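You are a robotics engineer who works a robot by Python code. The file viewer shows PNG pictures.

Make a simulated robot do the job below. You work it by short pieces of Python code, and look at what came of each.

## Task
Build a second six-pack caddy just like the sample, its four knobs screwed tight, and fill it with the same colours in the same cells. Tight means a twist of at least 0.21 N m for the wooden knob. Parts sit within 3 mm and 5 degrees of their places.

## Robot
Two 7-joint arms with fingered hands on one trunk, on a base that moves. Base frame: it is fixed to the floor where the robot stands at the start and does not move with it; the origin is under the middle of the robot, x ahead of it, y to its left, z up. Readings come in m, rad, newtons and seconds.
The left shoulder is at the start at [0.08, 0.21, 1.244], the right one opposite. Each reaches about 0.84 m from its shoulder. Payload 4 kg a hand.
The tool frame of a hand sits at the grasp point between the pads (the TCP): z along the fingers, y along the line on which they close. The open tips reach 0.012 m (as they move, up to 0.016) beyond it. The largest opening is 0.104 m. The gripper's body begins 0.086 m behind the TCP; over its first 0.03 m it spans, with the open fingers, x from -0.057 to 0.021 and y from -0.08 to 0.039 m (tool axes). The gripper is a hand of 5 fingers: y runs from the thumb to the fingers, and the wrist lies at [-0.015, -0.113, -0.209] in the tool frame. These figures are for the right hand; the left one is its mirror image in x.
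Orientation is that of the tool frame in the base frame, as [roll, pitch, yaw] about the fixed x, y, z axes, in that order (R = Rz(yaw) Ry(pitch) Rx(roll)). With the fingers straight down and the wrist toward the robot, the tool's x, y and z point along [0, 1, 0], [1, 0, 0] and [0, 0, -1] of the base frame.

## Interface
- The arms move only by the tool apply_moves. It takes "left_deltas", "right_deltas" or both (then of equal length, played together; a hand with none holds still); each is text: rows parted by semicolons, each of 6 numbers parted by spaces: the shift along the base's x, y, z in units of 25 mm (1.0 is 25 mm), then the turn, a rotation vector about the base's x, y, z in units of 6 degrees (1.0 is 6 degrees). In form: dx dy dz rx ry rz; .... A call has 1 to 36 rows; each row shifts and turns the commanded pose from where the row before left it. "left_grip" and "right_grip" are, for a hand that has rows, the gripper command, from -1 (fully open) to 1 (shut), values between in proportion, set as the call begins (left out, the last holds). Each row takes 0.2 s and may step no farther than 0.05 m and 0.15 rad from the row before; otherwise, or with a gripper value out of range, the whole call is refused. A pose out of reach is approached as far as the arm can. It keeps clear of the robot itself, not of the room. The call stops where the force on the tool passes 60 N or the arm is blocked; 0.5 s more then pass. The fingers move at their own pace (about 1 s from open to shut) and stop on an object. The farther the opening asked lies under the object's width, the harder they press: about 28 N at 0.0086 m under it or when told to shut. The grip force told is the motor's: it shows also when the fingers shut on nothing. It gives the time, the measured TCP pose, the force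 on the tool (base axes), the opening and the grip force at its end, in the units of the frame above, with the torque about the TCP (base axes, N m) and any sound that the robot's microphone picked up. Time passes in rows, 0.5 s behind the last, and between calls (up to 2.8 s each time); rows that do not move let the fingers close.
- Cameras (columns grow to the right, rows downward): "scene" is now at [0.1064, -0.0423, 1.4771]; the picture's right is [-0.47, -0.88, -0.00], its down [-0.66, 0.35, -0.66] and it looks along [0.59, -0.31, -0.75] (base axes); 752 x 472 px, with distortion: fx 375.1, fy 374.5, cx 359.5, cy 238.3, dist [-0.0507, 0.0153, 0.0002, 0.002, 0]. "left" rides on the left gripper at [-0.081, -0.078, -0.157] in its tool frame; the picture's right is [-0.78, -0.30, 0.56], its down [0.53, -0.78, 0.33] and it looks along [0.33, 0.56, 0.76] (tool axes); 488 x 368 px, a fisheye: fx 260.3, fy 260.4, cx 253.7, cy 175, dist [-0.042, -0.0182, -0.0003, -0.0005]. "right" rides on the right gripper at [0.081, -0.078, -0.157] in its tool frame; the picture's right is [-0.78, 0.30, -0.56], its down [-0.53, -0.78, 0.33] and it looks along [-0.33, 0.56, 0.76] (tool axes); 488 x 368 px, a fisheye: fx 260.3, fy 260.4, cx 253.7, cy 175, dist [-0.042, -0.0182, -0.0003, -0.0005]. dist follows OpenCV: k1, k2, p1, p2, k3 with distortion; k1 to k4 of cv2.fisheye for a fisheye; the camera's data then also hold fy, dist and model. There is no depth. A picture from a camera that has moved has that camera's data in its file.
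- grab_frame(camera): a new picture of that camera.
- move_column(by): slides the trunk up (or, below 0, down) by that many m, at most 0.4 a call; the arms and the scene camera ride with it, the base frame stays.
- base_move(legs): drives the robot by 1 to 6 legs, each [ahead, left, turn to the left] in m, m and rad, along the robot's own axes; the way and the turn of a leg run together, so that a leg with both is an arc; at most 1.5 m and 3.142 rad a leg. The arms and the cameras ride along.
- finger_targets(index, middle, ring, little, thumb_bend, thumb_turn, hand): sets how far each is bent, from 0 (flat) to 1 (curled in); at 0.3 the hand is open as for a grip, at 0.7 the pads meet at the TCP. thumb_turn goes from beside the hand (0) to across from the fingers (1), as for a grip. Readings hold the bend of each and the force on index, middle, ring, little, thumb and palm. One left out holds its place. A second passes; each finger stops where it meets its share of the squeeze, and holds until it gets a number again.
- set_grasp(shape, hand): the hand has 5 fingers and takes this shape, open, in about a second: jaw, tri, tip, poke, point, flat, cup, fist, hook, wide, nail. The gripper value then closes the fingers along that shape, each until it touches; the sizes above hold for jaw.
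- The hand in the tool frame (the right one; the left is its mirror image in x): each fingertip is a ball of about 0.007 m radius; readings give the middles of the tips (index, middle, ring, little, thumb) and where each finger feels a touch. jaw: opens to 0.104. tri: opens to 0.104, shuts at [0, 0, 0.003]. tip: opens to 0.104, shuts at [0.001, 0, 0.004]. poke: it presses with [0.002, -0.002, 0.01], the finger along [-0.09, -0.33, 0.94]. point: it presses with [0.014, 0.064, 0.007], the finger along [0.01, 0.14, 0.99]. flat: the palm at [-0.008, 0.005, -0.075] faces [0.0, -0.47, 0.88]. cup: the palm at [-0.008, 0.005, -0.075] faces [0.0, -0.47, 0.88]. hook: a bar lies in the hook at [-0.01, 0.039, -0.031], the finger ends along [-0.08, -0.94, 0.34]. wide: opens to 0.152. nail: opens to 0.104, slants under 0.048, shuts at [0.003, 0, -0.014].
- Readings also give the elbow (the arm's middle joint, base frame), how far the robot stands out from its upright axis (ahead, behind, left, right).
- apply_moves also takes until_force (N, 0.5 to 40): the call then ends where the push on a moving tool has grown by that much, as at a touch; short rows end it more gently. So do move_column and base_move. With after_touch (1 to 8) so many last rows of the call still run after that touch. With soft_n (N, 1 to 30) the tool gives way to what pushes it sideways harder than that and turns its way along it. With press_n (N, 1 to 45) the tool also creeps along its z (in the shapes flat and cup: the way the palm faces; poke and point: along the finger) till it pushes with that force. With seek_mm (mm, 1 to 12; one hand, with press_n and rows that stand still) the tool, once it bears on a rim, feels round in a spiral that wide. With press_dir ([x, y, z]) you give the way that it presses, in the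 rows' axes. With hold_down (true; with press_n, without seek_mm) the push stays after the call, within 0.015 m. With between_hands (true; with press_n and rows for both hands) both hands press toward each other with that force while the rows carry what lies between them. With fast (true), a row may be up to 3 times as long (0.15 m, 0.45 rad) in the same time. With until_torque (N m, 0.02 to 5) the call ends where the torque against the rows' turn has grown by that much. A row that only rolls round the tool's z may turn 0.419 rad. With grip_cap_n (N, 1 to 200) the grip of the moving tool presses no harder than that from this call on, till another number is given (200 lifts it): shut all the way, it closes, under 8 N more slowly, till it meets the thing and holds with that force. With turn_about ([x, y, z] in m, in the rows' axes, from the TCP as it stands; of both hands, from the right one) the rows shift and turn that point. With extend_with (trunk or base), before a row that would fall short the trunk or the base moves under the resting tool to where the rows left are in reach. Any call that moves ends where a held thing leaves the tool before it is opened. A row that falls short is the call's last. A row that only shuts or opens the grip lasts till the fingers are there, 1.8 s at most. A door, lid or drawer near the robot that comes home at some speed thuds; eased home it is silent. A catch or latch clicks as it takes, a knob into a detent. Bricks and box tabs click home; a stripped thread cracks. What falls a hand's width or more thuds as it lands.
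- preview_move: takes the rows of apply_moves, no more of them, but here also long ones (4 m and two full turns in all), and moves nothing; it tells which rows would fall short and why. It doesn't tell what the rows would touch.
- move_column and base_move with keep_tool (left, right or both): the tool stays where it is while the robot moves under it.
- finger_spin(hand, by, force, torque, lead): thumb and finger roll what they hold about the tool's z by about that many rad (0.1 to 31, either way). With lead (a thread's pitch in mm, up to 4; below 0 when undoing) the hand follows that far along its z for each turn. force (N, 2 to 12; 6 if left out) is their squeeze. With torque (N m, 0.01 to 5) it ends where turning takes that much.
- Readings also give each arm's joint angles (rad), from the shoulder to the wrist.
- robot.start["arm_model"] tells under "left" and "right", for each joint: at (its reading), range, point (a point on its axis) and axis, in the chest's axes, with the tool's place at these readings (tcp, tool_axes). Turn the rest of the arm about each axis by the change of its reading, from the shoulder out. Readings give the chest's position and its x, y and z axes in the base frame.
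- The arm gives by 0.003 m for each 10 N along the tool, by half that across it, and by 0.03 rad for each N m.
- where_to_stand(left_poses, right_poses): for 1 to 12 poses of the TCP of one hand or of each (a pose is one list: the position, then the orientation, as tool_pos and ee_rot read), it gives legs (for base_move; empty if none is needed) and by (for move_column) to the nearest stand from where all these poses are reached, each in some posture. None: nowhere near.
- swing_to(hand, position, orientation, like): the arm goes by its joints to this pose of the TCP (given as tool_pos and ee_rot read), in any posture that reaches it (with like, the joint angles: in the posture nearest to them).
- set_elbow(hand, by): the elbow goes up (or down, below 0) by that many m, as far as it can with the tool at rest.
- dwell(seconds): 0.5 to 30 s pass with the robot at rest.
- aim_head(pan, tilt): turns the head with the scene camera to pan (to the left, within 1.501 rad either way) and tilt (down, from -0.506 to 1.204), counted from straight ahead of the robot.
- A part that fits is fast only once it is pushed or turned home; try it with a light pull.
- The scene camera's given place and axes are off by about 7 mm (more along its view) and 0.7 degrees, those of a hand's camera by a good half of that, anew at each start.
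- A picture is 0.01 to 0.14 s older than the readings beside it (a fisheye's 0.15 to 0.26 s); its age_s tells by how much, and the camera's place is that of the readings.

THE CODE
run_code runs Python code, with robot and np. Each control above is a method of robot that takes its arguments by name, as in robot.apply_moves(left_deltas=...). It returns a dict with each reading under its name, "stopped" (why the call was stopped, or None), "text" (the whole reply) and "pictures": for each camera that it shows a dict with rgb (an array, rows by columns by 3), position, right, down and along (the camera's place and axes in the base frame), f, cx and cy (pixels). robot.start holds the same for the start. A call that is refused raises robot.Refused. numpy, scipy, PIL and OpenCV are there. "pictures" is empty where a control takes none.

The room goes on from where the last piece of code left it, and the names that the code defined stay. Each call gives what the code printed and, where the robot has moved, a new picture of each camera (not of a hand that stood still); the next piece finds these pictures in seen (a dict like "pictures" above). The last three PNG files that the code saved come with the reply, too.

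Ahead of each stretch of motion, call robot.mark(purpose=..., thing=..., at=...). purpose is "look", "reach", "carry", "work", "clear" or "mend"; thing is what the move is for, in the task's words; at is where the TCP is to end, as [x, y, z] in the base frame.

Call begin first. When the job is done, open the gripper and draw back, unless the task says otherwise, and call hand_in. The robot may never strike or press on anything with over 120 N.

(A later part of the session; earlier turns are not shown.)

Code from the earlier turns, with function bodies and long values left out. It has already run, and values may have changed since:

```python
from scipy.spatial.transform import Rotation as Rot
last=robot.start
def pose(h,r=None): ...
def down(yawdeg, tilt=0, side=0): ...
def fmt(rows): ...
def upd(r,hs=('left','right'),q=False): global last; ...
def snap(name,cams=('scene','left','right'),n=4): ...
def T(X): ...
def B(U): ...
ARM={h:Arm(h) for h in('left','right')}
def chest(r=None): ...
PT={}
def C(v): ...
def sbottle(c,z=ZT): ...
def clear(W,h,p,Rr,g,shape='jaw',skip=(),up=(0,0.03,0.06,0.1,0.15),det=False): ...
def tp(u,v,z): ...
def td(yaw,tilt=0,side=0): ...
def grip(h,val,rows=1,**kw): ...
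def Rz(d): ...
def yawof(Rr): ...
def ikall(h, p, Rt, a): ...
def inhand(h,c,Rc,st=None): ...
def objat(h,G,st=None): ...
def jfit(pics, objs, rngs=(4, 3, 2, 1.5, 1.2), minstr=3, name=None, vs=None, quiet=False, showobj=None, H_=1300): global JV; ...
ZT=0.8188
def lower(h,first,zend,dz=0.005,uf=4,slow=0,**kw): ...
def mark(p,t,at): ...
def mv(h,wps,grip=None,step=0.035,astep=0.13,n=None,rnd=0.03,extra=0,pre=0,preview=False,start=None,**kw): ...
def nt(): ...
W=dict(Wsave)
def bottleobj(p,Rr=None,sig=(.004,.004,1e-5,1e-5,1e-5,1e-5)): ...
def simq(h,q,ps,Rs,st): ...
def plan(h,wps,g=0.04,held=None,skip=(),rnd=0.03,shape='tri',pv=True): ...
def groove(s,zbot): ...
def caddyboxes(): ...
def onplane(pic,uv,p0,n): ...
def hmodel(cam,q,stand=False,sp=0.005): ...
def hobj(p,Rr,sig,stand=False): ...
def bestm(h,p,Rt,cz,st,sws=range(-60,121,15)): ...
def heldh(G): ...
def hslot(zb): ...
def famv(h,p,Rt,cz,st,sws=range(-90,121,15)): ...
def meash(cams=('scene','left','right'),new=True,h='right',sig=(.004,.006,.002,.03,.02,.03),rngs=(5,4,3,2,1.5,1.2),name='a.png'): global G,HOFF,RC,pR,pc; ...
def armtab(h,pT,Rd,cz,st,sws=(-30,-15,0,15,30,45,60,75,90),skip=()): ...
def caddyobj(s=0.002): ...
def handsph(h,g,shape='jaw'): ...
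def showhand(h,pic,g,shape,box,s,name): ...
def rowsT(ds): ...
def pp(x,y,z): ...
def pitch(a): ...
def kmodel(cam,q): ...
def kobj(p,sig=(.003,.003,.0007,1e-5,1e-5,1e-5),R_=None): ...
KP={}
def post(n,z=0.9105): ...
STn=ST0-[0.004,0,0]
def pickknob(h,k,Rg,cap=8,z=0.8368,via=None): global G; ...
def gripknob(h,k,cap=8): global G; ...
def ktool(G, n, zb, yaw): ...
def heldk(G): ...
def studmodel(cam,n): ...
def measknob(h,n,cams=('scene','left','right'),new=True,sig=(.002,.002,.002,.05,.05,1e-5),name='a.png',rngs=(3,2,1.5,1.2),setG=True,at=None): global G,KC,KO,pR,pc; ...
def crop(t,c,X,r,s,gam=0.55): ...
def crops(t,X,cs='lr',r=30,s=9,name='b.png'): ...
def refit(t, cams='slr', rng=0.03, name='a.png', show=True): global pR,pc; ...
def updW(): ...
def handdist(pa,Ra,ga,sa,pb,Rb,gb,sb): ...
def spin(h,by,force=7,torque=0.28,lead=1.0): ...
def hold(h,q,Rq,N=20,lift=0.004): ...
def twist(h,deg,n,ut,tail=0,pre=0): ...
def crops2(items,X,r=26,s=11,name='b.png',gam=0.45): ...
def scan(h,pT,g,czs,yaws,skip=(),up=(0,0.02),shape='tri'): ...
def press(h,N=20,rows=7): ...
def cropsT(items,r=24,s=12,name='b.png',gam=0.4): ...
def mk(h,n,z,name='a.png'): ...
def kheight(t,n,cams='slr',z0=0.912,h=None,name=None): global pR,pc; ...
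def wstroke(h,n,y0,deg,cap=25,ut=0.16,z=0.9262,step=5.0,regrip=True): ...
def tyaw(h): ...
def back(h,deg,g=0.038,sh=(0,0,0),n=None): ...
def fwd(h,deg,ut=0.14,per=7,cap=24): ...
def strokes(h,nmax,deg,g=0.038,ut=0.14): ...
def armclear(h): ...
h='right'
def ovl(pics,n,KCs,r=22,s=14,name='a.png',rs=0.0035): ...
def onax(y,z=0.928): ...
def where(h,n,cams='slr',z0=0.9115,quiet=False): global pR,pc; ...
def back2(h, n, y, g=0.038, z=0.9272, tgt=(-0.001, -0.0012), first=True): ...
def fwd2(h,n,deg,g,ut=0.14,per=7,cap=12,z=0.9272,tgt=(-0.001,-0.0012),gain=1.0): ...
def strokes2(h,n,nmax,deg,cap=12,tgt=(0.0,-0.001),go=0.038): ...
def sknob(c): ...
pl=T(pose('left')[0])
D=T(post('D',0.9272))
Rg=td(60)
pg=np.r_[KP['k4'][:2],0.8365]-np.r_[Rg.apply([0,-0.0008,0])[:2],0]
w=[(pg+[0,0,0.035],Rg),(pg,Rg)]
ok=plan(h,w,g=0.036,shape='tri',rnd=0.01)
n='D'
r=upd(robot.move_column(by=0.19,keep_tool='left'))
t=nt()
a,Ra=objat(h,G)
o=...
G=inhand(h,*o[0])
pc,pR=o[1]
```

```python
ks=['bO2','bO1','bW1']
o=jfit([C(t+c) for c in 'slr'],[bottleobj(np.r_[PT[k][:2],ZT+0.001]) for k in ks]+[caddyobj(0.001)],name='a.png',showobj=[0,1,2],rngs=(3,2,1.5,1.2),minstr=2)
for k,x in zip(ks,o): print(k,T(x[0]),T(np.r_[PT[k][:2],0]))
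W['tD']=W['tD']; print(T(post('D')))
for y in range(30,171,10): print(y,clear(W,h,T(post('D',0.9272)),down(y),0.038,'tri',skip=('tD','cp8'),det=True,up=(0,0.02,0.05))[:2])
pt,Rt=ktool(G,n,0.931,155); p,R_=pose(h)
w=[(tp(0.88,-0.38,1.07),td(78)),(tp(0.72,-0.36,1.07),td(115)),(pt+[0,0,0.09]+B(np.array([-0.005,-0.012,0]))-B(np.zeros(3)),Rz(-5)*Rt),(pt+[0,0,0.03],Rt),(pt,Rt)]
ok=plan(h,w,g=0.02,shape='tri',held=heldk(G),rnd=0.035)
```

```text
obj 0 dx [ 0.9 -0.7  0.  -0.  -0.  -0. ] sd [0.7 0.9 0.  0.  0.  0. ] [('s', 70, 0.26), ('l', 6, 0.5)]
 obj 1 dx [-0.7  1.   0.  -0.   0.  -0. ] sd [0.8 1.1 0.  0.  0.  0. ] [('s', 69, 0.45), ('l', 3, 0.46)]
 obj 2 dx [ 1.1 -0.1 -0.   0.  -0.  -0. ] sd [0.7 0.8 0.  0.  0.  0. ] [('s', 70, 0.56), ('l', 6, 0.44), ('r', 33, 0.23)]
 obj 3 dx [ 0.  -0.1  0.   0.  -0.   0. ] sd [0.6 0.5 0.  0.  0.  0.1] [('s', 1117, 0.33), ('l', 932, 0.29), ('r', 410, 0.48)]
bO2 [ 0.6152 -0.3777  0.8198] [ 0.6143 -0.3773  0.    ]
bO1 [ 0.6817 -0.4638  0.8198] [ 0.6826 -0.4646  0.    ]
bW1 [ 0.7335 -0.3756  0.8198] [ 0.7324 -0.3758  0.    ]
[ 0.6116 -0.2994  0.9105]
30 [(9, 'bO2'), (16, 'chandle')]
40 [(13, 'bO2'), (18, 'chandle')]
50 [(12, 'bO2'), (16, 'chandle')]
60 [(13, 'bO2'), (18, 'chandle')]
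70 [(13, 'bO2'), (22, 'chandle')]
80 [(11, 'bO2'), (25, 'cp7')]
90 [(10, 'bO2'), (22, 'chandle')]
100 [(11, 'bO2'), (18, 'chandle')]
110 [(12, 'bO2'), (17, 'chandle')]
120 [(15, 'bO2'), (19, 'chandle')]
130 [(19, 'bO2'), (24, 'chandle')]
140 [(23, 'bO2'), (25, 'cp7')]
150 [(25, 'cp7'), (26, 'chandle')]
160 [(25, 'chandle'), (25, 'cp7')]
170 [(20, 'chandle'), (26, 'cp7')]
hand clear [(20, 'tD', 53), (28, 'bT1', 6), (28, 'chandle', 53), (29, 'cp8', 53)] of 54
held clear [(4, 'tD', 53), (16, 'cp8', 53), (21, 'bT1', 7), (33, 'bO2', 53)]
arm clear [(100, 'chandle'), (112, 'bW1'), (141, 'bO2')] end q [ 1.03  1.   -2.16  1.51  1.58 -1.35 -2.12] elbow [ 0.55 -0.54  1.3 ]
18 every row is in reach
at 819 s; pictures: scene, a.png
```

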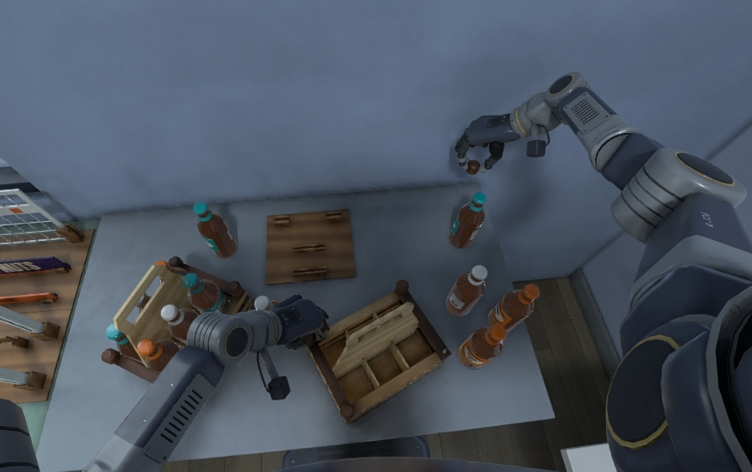

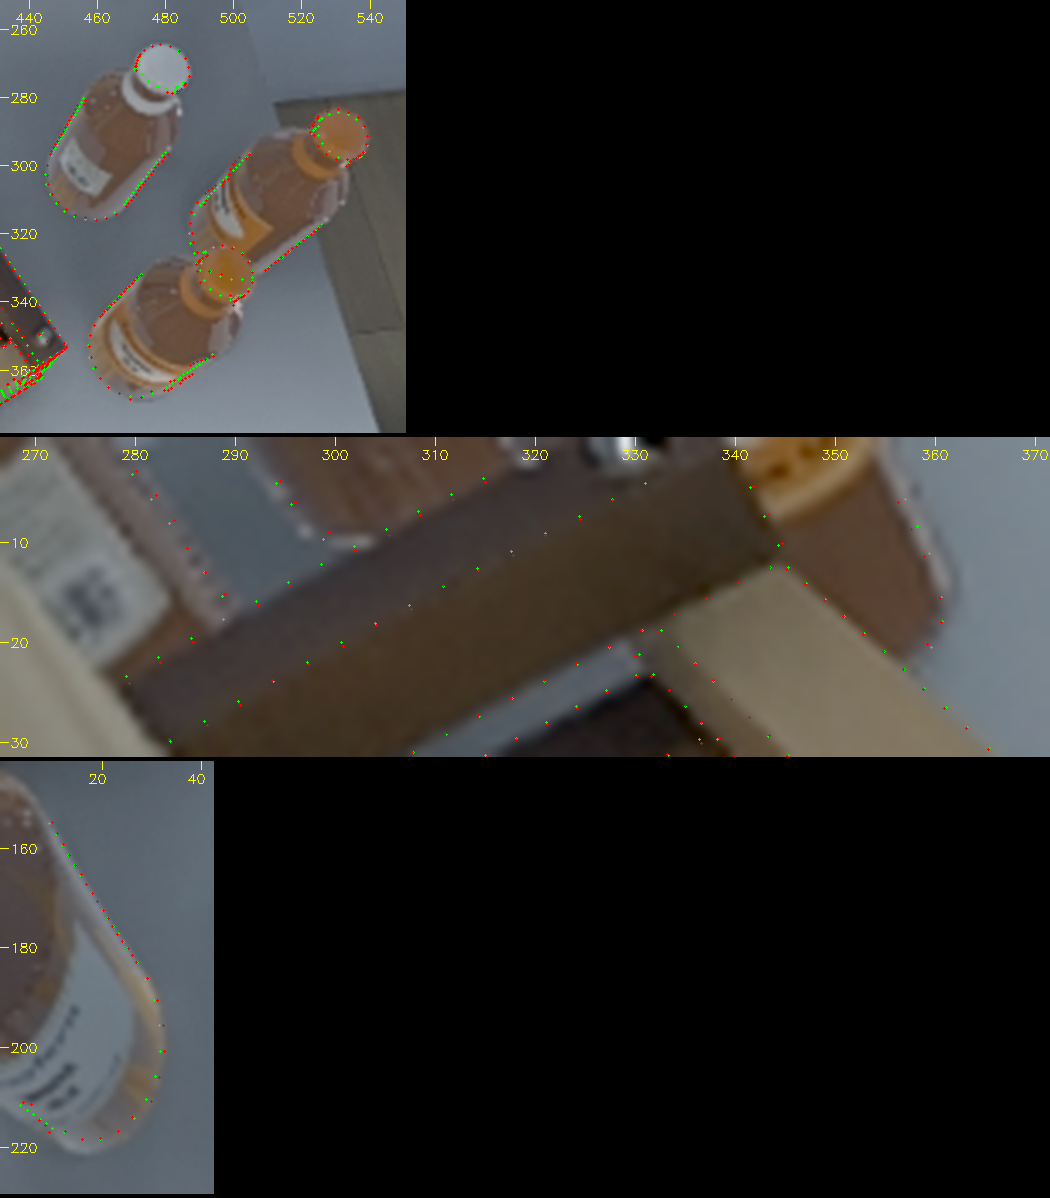

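```python
for k,x in zip(ks,o):
    PT[k]=np.r_[x[0][:2],PT[k][2:]]; W[k]=sbottle(T(x[0])[:2])
r=mv(h,w,rnd=0.035)
print(last[h+'_joint angles'],last[h+'_elbow'],last.get(h+'_touch'),np.round(r[h+'_fingertips'],4)[[0,1,4]].tolist())
if not r['stopped']:
    t=measknob(h,n); ovl([JV[0],JV[2]],n,[KC,KC],name='b.png')
```

```text
t 823.4 stopped: None
  right pos [ 0.513  -0.4466  0.9535] rot [ 3.122 -0.01  -2.267] F [-0.4, 0.0, -0.8] T [0.0, 0.02, -0.04] gap 0.0204 gf 7.9 ff [3.0, 5.1, 0.1, 0.0, 7.5, 0.0]
[1.037, 1.002, -2.154, 1.518, 1.581, -1.351, -2.117] [0.3963, -0.6646, 1.296] [[0.0079, 0.0111, 0.0034], [-0.0075, 0.0109, 0.0026], None, None, [0.0002, -0.015, 0.0019]] [[0.0081, 0.0153, 0.0044], [-0.009, 0.0154, 0.0035], [-0.001, -0.0198, 0.0024]]
 obj 0 dx [-0.3  0.1 -0.3 -0.5 -0.1 -0. ] sd [1.2 0.7 1.5 2.  2.3 0. ] [('r', 33, 0.31)]
 obj 1 dx [-0.5 -0.5  0.   0.  -0.  -0. ] sd [0.6 0.6 0.  0.  0.  0.1] [('s', 983, 0.34), ('l', 940, 0.29), ('r', 322, 0.31)]
knob off (base xy, mm) [-1.2  0.1] bottom z 0.9338 tilt [-0.2 -0.6] G [-0.0018 -0.0002  0.0197] plate [ 0.574  -0.3245  0.8306] 9.04
at 823 s; pictures: scene, right, a.png, b.png
```

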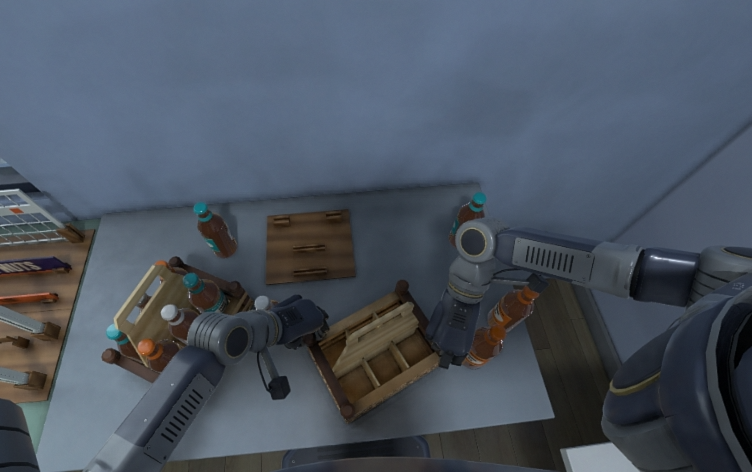

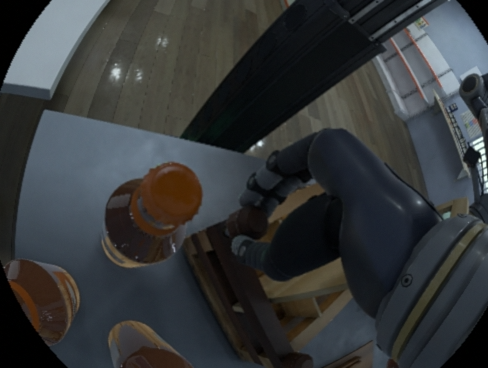

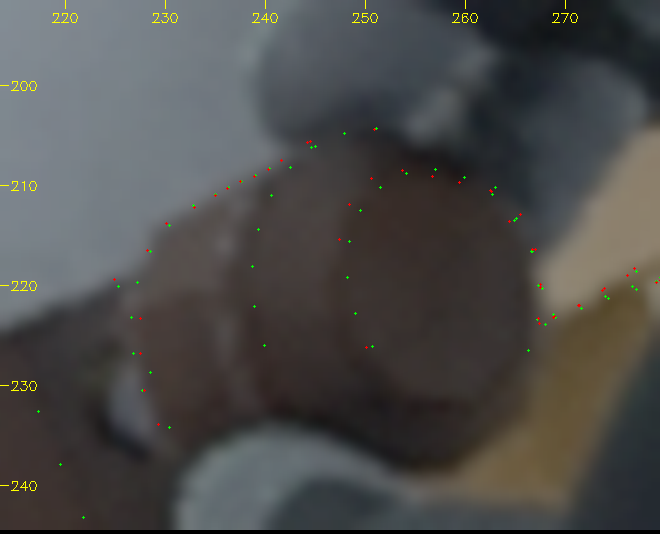

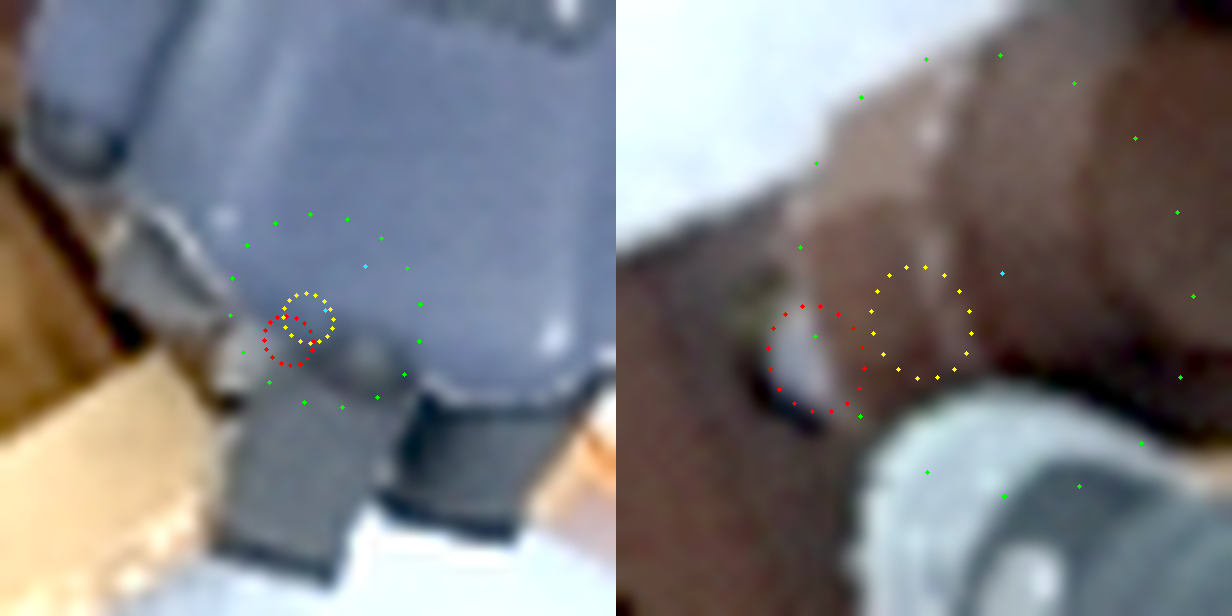

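```python
KO=np.array([-0.0010,0.0001,0])
p,R_=pose(h)
r=lower(h,(p+np.r_[-KO[:2],-0.003],R_),p[2]-0.0235,dz=0.002,uf=3.5)
print('went down %.4f'%(p[2]-pose(h)[0][2]),r.get(h+'_touch'))
t=measknob(h,n,setG=False)
```

```text
t 825.3 stopped: stopped in row 7 (right hand): the force on the tool changed by as much as was asked; the commanded pose now lies on the row's line, as far along as the tool got
  right pos [ 0.5157 -0.4458  0.9398] rot [ 3.123 -0.007 -2.264] F [0.6, -0.2, -0.5] T [-0.01, -0.03, -0.03] gap 0.0202 gf 7.7 ff [3.3, 4.7, 0.0, 0.1, 7.2, 0.0]
went down 0.0137 [[0.0065, 0.0101, 0.0028], [-0.0059, 0.0095, 0.0024], None, None, [0.0009, -0.0149, 0.0023]]
 obj 0 dx [-0.5  0.8 -0.1 -0.4  0.2  0. ] sd [1.3 0.8 1.5 2.4 2.3 0. ] [('r', 27, 0.35)]
 obj 1 dx [ 0.3  0.9  0.   0.  -0.   0.1] sd [0.6 0.6 0.  0.  0.  0.1] [('s', 971, 0.36), ('l', 936, 0.3), ('r', 302, 0.31)]
knob off (base xy, mm) [ 0.5 -0.4] bottom z 0.9200 tilt [-0.7 -0.5] G [-0.0009  0.      0.0198] plate [ 0.5742 -0.3236  0.8306] 9.1
at 825 s; pictures: scene, right, a.png
```

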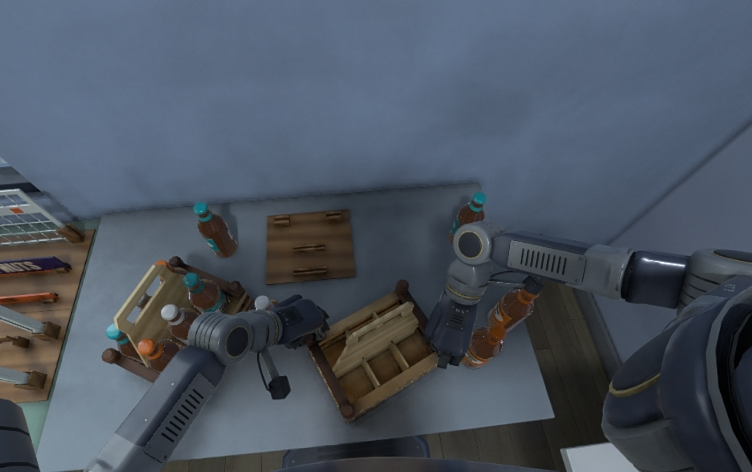

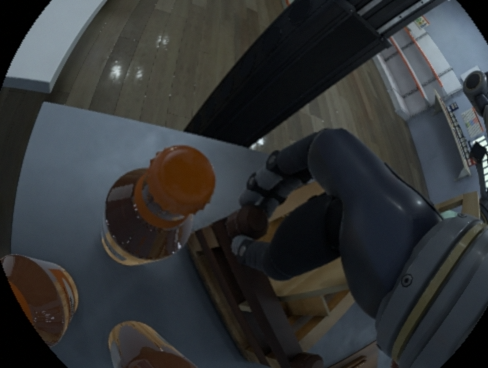

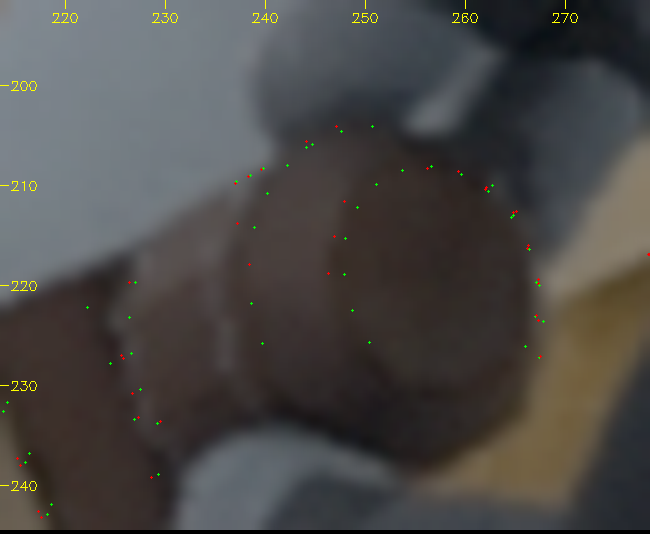

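```python
p,R_=pose(h)
r=lower(h,(p+[0,0,-0.002],R_),p[2]-0.010,dz=0.0015,uf=3.5)
print('went down %.4f'%(p[2]-pose(h)[0][2]),r.get(h+'_touch'))
t=measknob(h,n,setG=False)
```

```text
t 826.5 stopped: stopped in row 3 (right hand): the force on the tool changed by as much as was asked; the commanded pose now lies on the row's line, as far along as the tool got
  right pos [ 0.5162 -0.4468  0.9377] rot [ 3.123 -0.007 -2.264] F [0.7, 0.2, 0.4] T [0.0, -0.01, 0.03] gap 0.0202 gf 6.4 ff [2.4, 2.8, 0.0, 0.1, 5.1, 0.0]
went down 0.0021 [[0.0084, 0.0111, 0.0032], [-0.0062, 0.0097, 0.0035], None, None, [0.0005, -0.0136, 0.0021]]
 obj 0 dx [ 0.7  1.7  0.7 -0.8  0.3 -0. ] sd [1.3 0.9 1.5 2.3 2.2 0. ] [('r', 25, 0.44)]
 obj 1 dx [ 0.2 -0.   0.   0.  -0.   0. ] sd [0.6 0.6 0.  0.  0.  0.1] [('s', 976, 0.35), ('l', 933, 0.29), ('r', 295, 0.35)]
knob off (base xy, mm) [-0.2 -0.4] bottom z 0.9187 tilt [-1.1 -0.4] G [-0.0011  0.0015  0.019 ] plate [ 0.5743 -0.3236  0.8306] 9.1
at 826 s; pictures: scene, a.png
```

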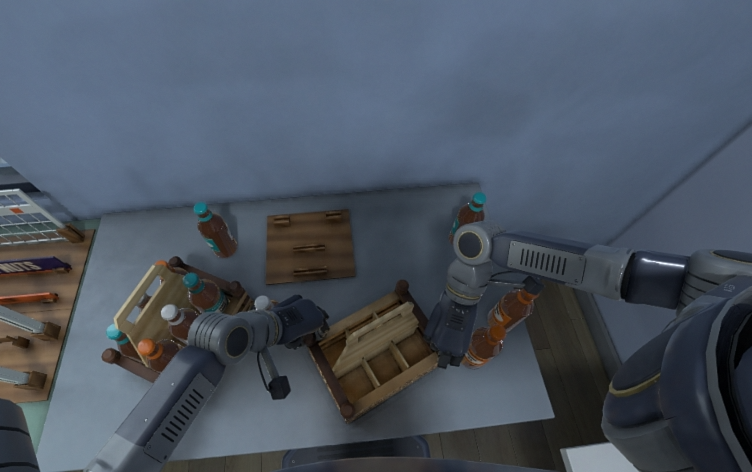

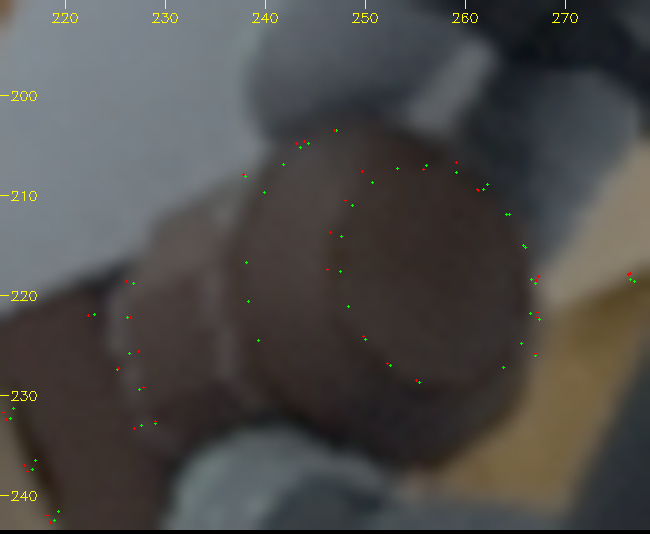

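```python
p,R_=pose(h)
r=upd(robot.apply_moves(right_deltas=fmt([np.zeros(6)]*7),press_n=4,press_dir=[0,0,-1],grip_cap_n=11))
print('went down %.4f'%(p[2]-pose(h)[0][2]),r.get(h+'_touch'))
t=measknob(h,n,setG=False)
```

```text
t 828.0 stopped: None
  left pos [ 0.6332 -0.2025  0.9286] rot [3.139 0.004 0.296] F [-0.2, -0.7, 0.2] T [-0.03, 0.02, 0.02] gap 0.0189 gf 8.6 ff [6.2, 3.2, 0.0, 0.1, 8.7, 0.0]
  right pos [ 0.5152 -0.4462  0.9375] rot [ 3.122 -0.007 -2.265] F [0.3, -0.5, 4.2] T [-0.01, -0.03, 0.01] gap 0.0189 gf 11.1 ff [4.9, 4.2, 0.0, 0.0, 9.7, 0.0]
went down 0.0002 [[0.0083, 0.0106, 0.004], [-0.0072, 0.0086, 0.0035], None, None, [0.0007, -0.0139, 0.0021]]
 obj 0 dx [-0.3  0.8 -0.2 -0.5  0.5 -0. ] sd [1.4 1.  1.6 2.7 2.5 0. ] [('r', 14, 0.24)]
 obj 1 dx [-0.1 -0.   0.   0.  -0.  -0. ] sd [0.6 0.6 0.  0.  0.  0.1] [('s', 963, 0.34), ('l', 938, 0.3), ('r', 285, 0.35)]
knob off (base xy, mm) [-0.  -0.6] bottom z 0.9176 tilt [-0.8 -0.3] G [-0.001   0.0001  0.0199] plate [ 0.5742 -0.3236  0.8306] 9.09
at 828 s; pictures: scene, a.png
```

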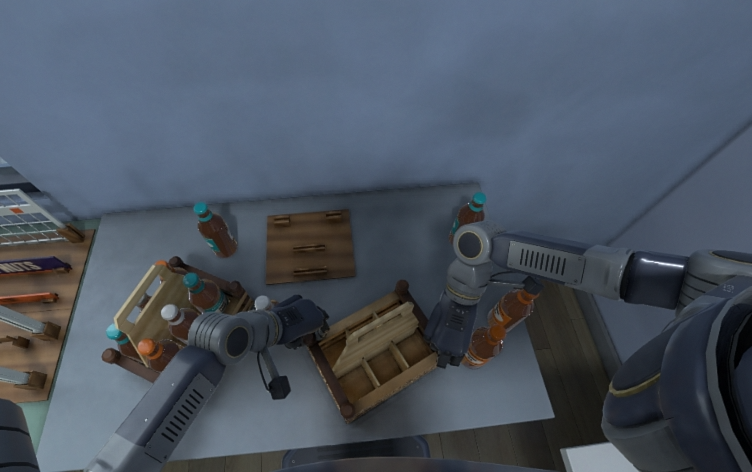

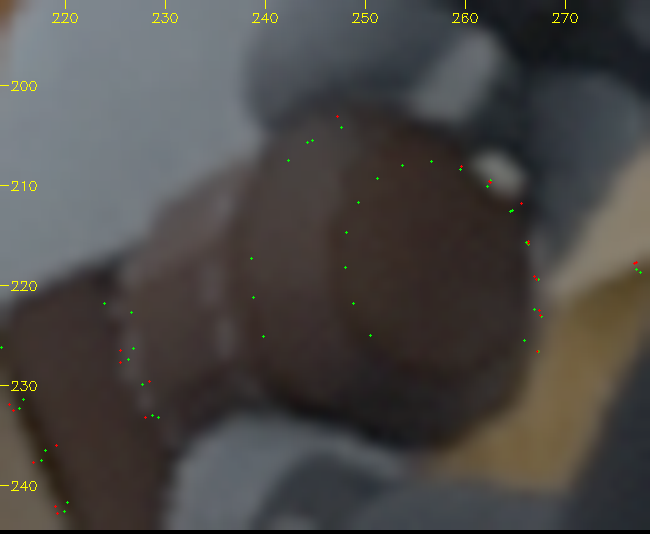

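```python
mark('work','knob on the near right post',pose(h)[0])
p,R_=pose(h); R1=td(tyaw(h)); ta=R_.apply([-0.0003,-0.0008,0.016])
row0=np.r_[0,0,0,np.degrees((R1*R_.inv()).as_rotvec())/6]
rows=[row0]+[np.r_[0,0,0,0,0,-6/6]]*10
r=upd(robot.apply_moves(right_deltas=fmt(rows),turn_about=[float(x) for x in ta],press_n=3.5,press_dir=[0,0,-1],until_torque=0.13))
print('went down %.4f'%(p[2]-pose(h)[0][2]),tyaw(h),r.get(h+'_touch'))
t=measknob(h,n,setG=False)
```

```text
t 830.7 stopped: None
  left pos [ 0.6331 -0.2024  0.9287] rot [3.137 0.003 0.295] F [1.1, 0.9, -0.2] T [-0.04, 0.0, -0.01] gap 0.0189 gf 8.3 ff [6.4, 2.4, 0.1, 0.0, 8.6, 0.0]
  right pos [ 0.517  -0.4461  0.9377] rot [-3.136 -0.001  2.971] F [-0.9, -0.7, 5.0] T [-0.03, 0.0, 0.01] gap 0.0201 gf 11.6 ff [5.7, 4.0, 0.0, 0.0, 10.4, 0.0]
went down -0.0002 94.92608137210202 [[0.0078, 0.0119, 0.0037], [-0.0072, 0.009, 0.004], None, None, [0.0011, -0.0142, 0.0026]]
 obj 0 dx [-2.1  2.1  2.2 -0.5 -0.8 -0. ] sd [0.8 0.7 1.  2.1 2.  0. ] [('s', 18, 0.19), ('r', 39, 0.49)]
 obj 1 dx [ 0.6  0.3  0.   0.  -0.  -0. ] sd [0.6 0.5 0.  0.  0.  0.1] [('s', 1028, 0.32), ('l', 933, 0.3), ('r', 557, 0.4)]
knob off (base xy, mm) [-0.1 -1.9] bottom z 0.9202 tilt [-1.8  1.4] G [ 0.0012 -0.0001  0.0175] plate [ 0.5748 -0.3233  0.8306] 9.08
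at 831 s; pictures: scene, right, a.png
```

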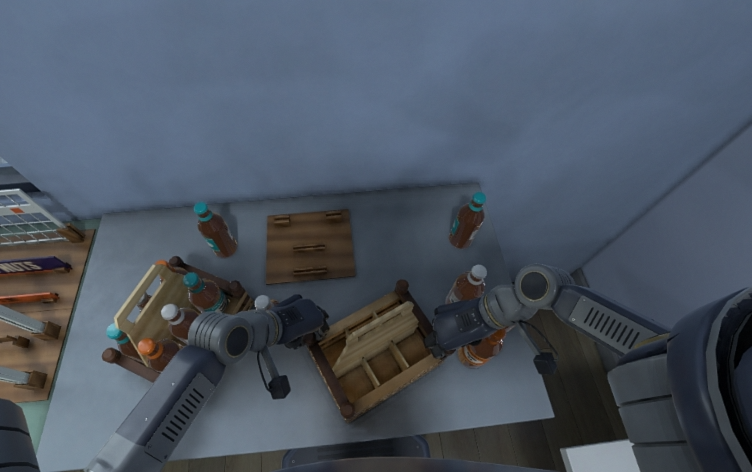

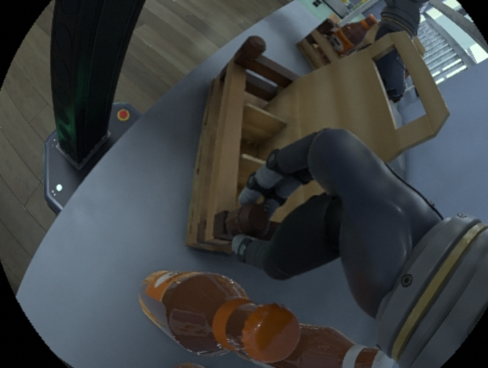

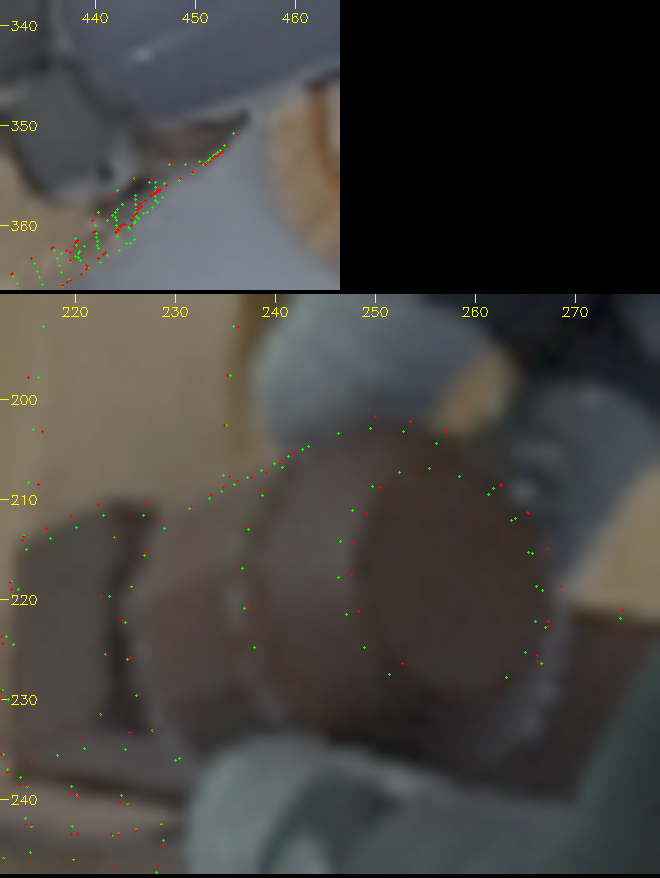

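```python
z0=pose(h)[0][2]
r=upd(robot.apply_moves(right_deltas=fmt([np.zeros(6)]*3),press_n=4,seek_mm=2,press_dir=[0,0,-1],grip_cap_n=13))
print([(k,r[k]) for k in r if not k.startswith(('left','right','trunk','robot','stands','chest','head')) and k not in('text','pictures')], 'down',z0-pose(h)[0][2], r.get('right_touch'))
t=measknob(h,n,setG=False)
```

```text
t 836.9 stopped: stopped in row 3 (right hand): it sank and bears again, or is held from two sides; the commanded pose is now the measured one
  left pos [ 0.6332 -0.2027  0.9287] rot [3.138 0.003 0.295] F [0.3, -0.1, 0.0] T [-0.02, 0.02, 0.01] gap 0.0184 gf 8.4 ff [6.6, 2.5, 0.1, 0.1, 8.1, 0.0]
  right pos [ 0.5169 -0.4437  0.9284] rot [3.135 0.004 2.964] F [0.8, 0.7, 2.3] T [0.0, -0.01, 0.03] gap 0.0194 gf 13.2 ff [6.9, 5.4, 0.0, 0.1, 10.9, 0.1]
[('stopped', 'stopped in row 3 (right hand): it sank and bears again, or is held from two sides; the commanded pose is now the measured one'), ('t', 836.9), ('the right tool went since the first touch', [0.0007, 0.0021, -0.0092]), ('stopped in row 3 (right hand)', 'it sank and bears again, or is held from two sides; the commanded pose is now the measured one')] down 0.009299999999999975 [[0.008, 0.0114, 0.0037], [-0.0061, 0.0088, 0.0035], None, None, [0.0014, -0.0136, 0.0019]]
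 obj 0 dx [-1.9  0.7  1.4  0.1 -0.8 -0. ] sd [0.8 0.8 1.2 2.2 2.2 0. ] [('s', 16, 0.15), ('l', 2, 0.5), ('r', 19, 0.65)]
 obj 1 dx [-0.3 -0.7  0.   0.  -0.  -0. ] sd [0.6 0.5 0.  0.  0.  0.1] [('s', 1050, 0.33), ('l', 929, 0.29), ('r', 531, 0.4)]
knob off (base xy, mm) [1.1 0.3] bottom z 0.9101 tilt [-1.9  0.2] G [ 0.0001 -0.001   0.0183] plate [ 0.5746 -0.324   0.8306] 9.04
at 837 s; pictures: scene, right, a.png
```

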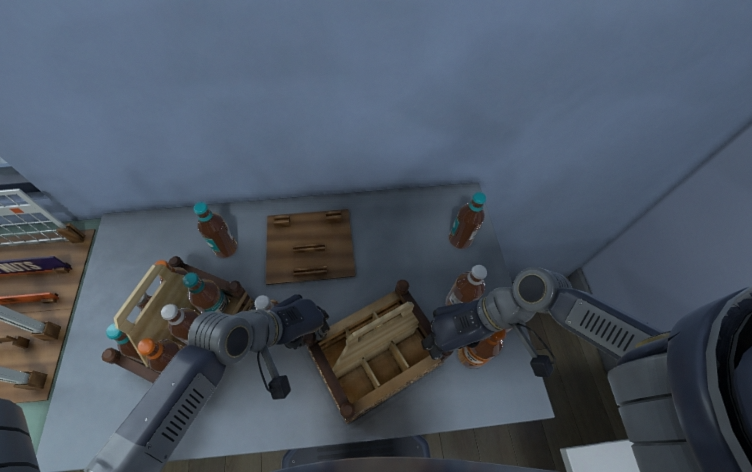

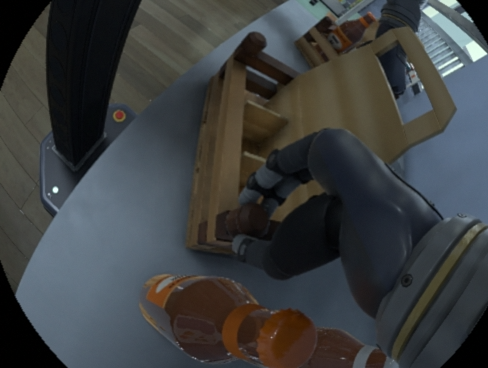

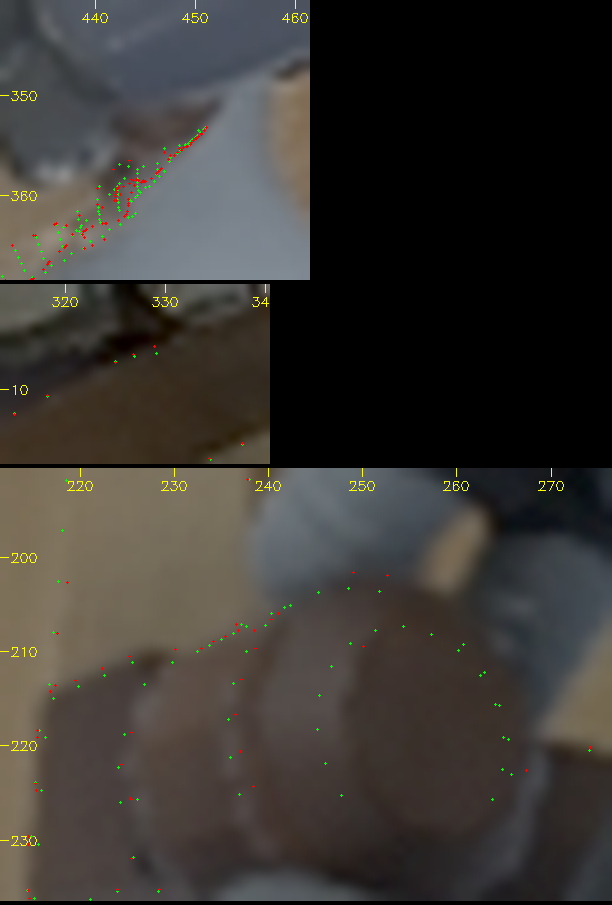

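```python
p,R_=pose(h); R1=td(tyaw(h))
rows=[np.r_[0,0,0,0,0,-7/6]]*7
r=upd(robot.apply_moves(right_deltas=fmt(rows),until_torque=0.14))
print(tyaw(h),r.get(h+'_touch'),r['right_joint angles'],r['right_elbow'])
t=nt(); snap(t)
o=jfit([C(t+c) for c in 'slr'],[bottleobj(np.r_[PT['bO2'][:2],ZT+0.001]),caddyobj(0.0015)],quiet=True,rngs=(3,2,1.5,1.2),minstr=2); print(T(o[0][0]),T(np.r_[PT['bO2'][:2],0]))
a=kheight(t,'D',h='right',name='b.png',z0=0.913); updW()
```

```text
t 838.5 stopped: None
  left pos [ 0.633  -0.2024  0.9286] rot [3.138 0.003 0.295] F [-1.0, 0.9, -0.5] T [0.02, 0.0, 0.01] gap 0.019 gf 8.3 ff [5.9, 2.6, 0.0, 0.0, 9.0, 0.0]
  right pos [ 0.5183 -0.4442  0.9279] rot [ 3.138 -0.001  2.317] F [-1.2, -2.2, 2.2] T [-0.02, 0.04, 0.05] gap 0.0192 gf 10.7 ff [4.6, 3.1, 0.0, 0.0, 9.9, 0.1]
57.454115287072476 [[0.0078, 0.0103, 0.003], [-0.0066, 0.0099, 0.0031], None, None, [0.0013, -0.0165, 0.0019]] [1.855, 0.956, -2.559, 1.766, 1.192, -0.449, -0.92] [0.2009, -0.6221, 1.2883]
[ 0.6148 -0.3783  0.8198] [ 0.6152 -0.3777  0.    ]
 obj 0 dx [ 0.1 -0.1  1.2  0.   0.   0. ] sd [0.3 0.3 0.7 0.  0.  0. ] [('s', 27, 0.43), ('l', 1, 0.1), ('r', 45, 0.55)]
knob D bottom 0.9142 plate [ 0.5741 -0.3235  0.8306] 8.93 in tool [ 0.0021 -0.0026  0.0137]
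at 838 s; pictures: scene, right, b.png
```

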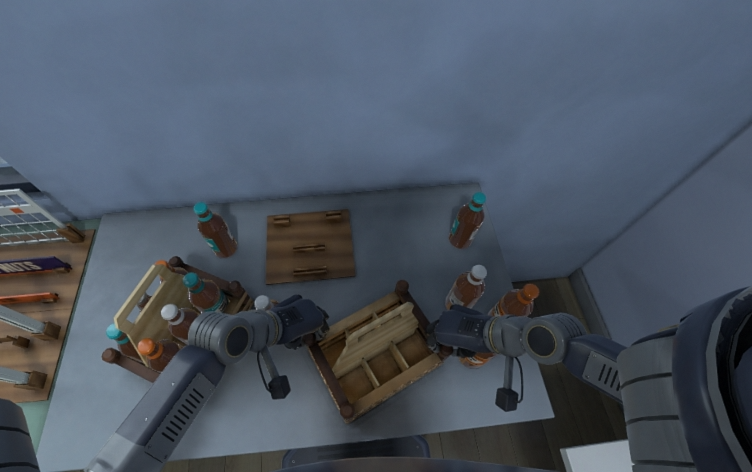

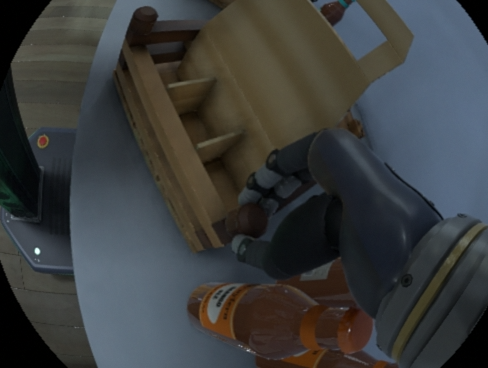

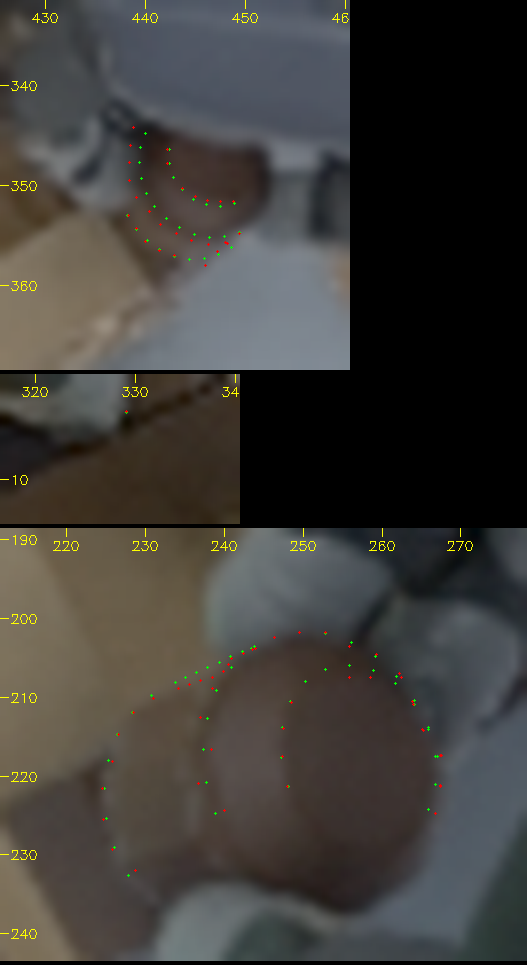

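```python
print([l for l in last['text'].split('\n') if not l.startswith(('left','right_'))])
c,Rc=chest(); p,R_=pose(h)
for a in (30,40,50,60,70,80):
    s=ikall(h,T(p)-STn-[0.002,0,c[2]],down(57.5).as_matrix(),np.radians(a))
    if not s: continue
    q=s[0][1]; out=[]
    q0=np.array(q)
    for cyc in range(2):
        for ys in (np.linspace(57.5,160,30),np.linspace(160,50,30)):
            q,E=simq(h,q,[p]*30,[td(y) for y in ys],last); A=ARM[h]; out.append((round(float(np.minimum(q-A.rng[:,0],A.rng[:,1]-q).min()),2),E[-1][2].round(3)))
    print(a,np.round(q0,2),round(c[2]+s[0][2][2],3),out)
```

```text
['t: 838.5', 'right hand out of reach, approached as far as the arm can: row 6 (row 6: joint 1, 3 at its end (1 is at the shoulder); short by 0.001 m and 0.087 rad)', "right joints allow a turn about the tool's z of: [0.0, -4.014]", 'trunk travel left (down, up): [-0.825, 0.015]', 'robot x, y, heading: [0.316, -0.1883, -0.259]', 'stands out: [0.372, 0.27, 0.389, 0.528]', 'chest position: [0.321, -0.1887, 1.45]', 'chest axes: [[0.9662, -0.2579, -0.001], [0.2579, 0.9662, 0.0007], [0.0008, -0.0009, 1.0]]', 'head pan, tilt: [-0.099, 1.049]']
30 [-0.26 -0.52  0.48  1.76  0.9  -1.16 -1.47] 1.198 [(0.0, 1.15), (0.6, 1.204), (0.0, 1.15), (0.59, 1.205)]
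40 [-0.48 -0.58  0.56  1.76  0.98 -1.05 -1.38] 1.209 [(0.05, 1.167), (0.55, 1.213), (0.06, 1.165), (0.56, 1.212)]
50 [-0.68 -0.66  0.6   1.76  1.04 -0.93 -1.29] 1.222 [(0.0, 1.201), (0.51, 1.22), (0.0, 1.193), (0.52, 1.219)]
60 [-0.85 -0.73  0.63  1.76  1.1  -0.82 -1.21] 1.238 [(0.0, 1.21), (0.5, 1.222), (0.0, 1.197), (0.51, 1.22)]
70 [-1.   -0.81  0.63  1.76  1.15 -0.69 -1.12] 1.256 [(0.0, 1.212), (0.5, 1.223), (0.0, 1.198), (0.51, 1.22)]
80 [-1.15 -0.89  0.61  1.76  1.18 -0.57 -1.03] 1.274 [(0.0, 1.213), (0.5, 1.223), (0.0, 1.198), (0.51, 1.22)]
at 838 s; pictures: none, as the robot has not moved
```

```python
print(robot.preview_move(right_deltas=fmt([np.r_[0,0,0,0,0,19/6]]*6))['text'][:200])
r=back(h,112,0.038,sh=(0,0,0.0012)); print(tyaw(h),r['right_joint angles'],r['right_elbow'])
if not r['stopped'] and max(r[h+'_finger forces'])<1:
    g=where(h,n,z0=0.913)
    r=fwd2(h,n,tyaw(h)-64,g,cap=12,tgt=(0.0,-0.001),gain=0.8,z=0.9288); print(r['right_joint angles'],[l for l in r['text'].split('\n') if 'reach' in l])
```

```text
every row is in reach
right fingertips at the last pose, as now bent (base frame): [[0.5, -0.446, 0.924], [0.509, -0.431, 0.924], [0.531, -0.423, 0.992], [0.537, -0.412, 0.997], [0.536, -0.452, 0.924]
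t 842.1 stopped: None
  right pos [ 0.5182 -0.4439  0.9291] rot [ 3.139  0.001 -2.011] F [0.7, 0.7, 0.1] T [0.01, -0.02, 0.01] gap 0.0384 gf 0.2 ff [0.1, 0.0, 0.0, 0.0, 0.0, 0.0]
169.47833594760797 [0.827, 1.042, -2.236, 1.431, 1.628, -1.283, -2.271] [0.4506, -0.6534, 1.3084]
  post D [ 0.5147 -0.444 ] in tool [0.0016 0.003 ] plate [ 0.5739 -0.3233] 8.94
t 846.8 stopped: None
  left pos [ 0.6331 -0.2027  0.9286] rot [3.138 0.003 0.295] F [0.2, -0.7, -0.1] T [-0.04, 0.0, -0.01] gap 0.0188 gf 8.4 ff [6.8, 2.3, 0.0, 0.0, 7.7, 0.0]
  right pos [ 0.5143 -0.443   0.9274] rot [ 3.139 -0.002  2.432] F [-0.3, 1.6, 0.4] T [0.03, -0.05, 0.04] gap 0.0204 gf 7.9 ff [4.0, 5.2, 0.1, 0.0, 7.6, 0.0]
turned 105.4 to 64.0 [[0.0059, 0.011, 0.0035], [-0.0082, 0.0112, 0.0026], None, None, [-0.0003, -0.0134, 0.0017]] [[0.0092, 0.0154, 0.0036], [-0.0095, 0.0162, 0.0043], [0.0002, -0.0194, 0.0031]] []
[1.712, 1.019, -2.56, 1.744, 1.351, -0.405, -1.04] []
at 847 s; pictures: scene, right
```

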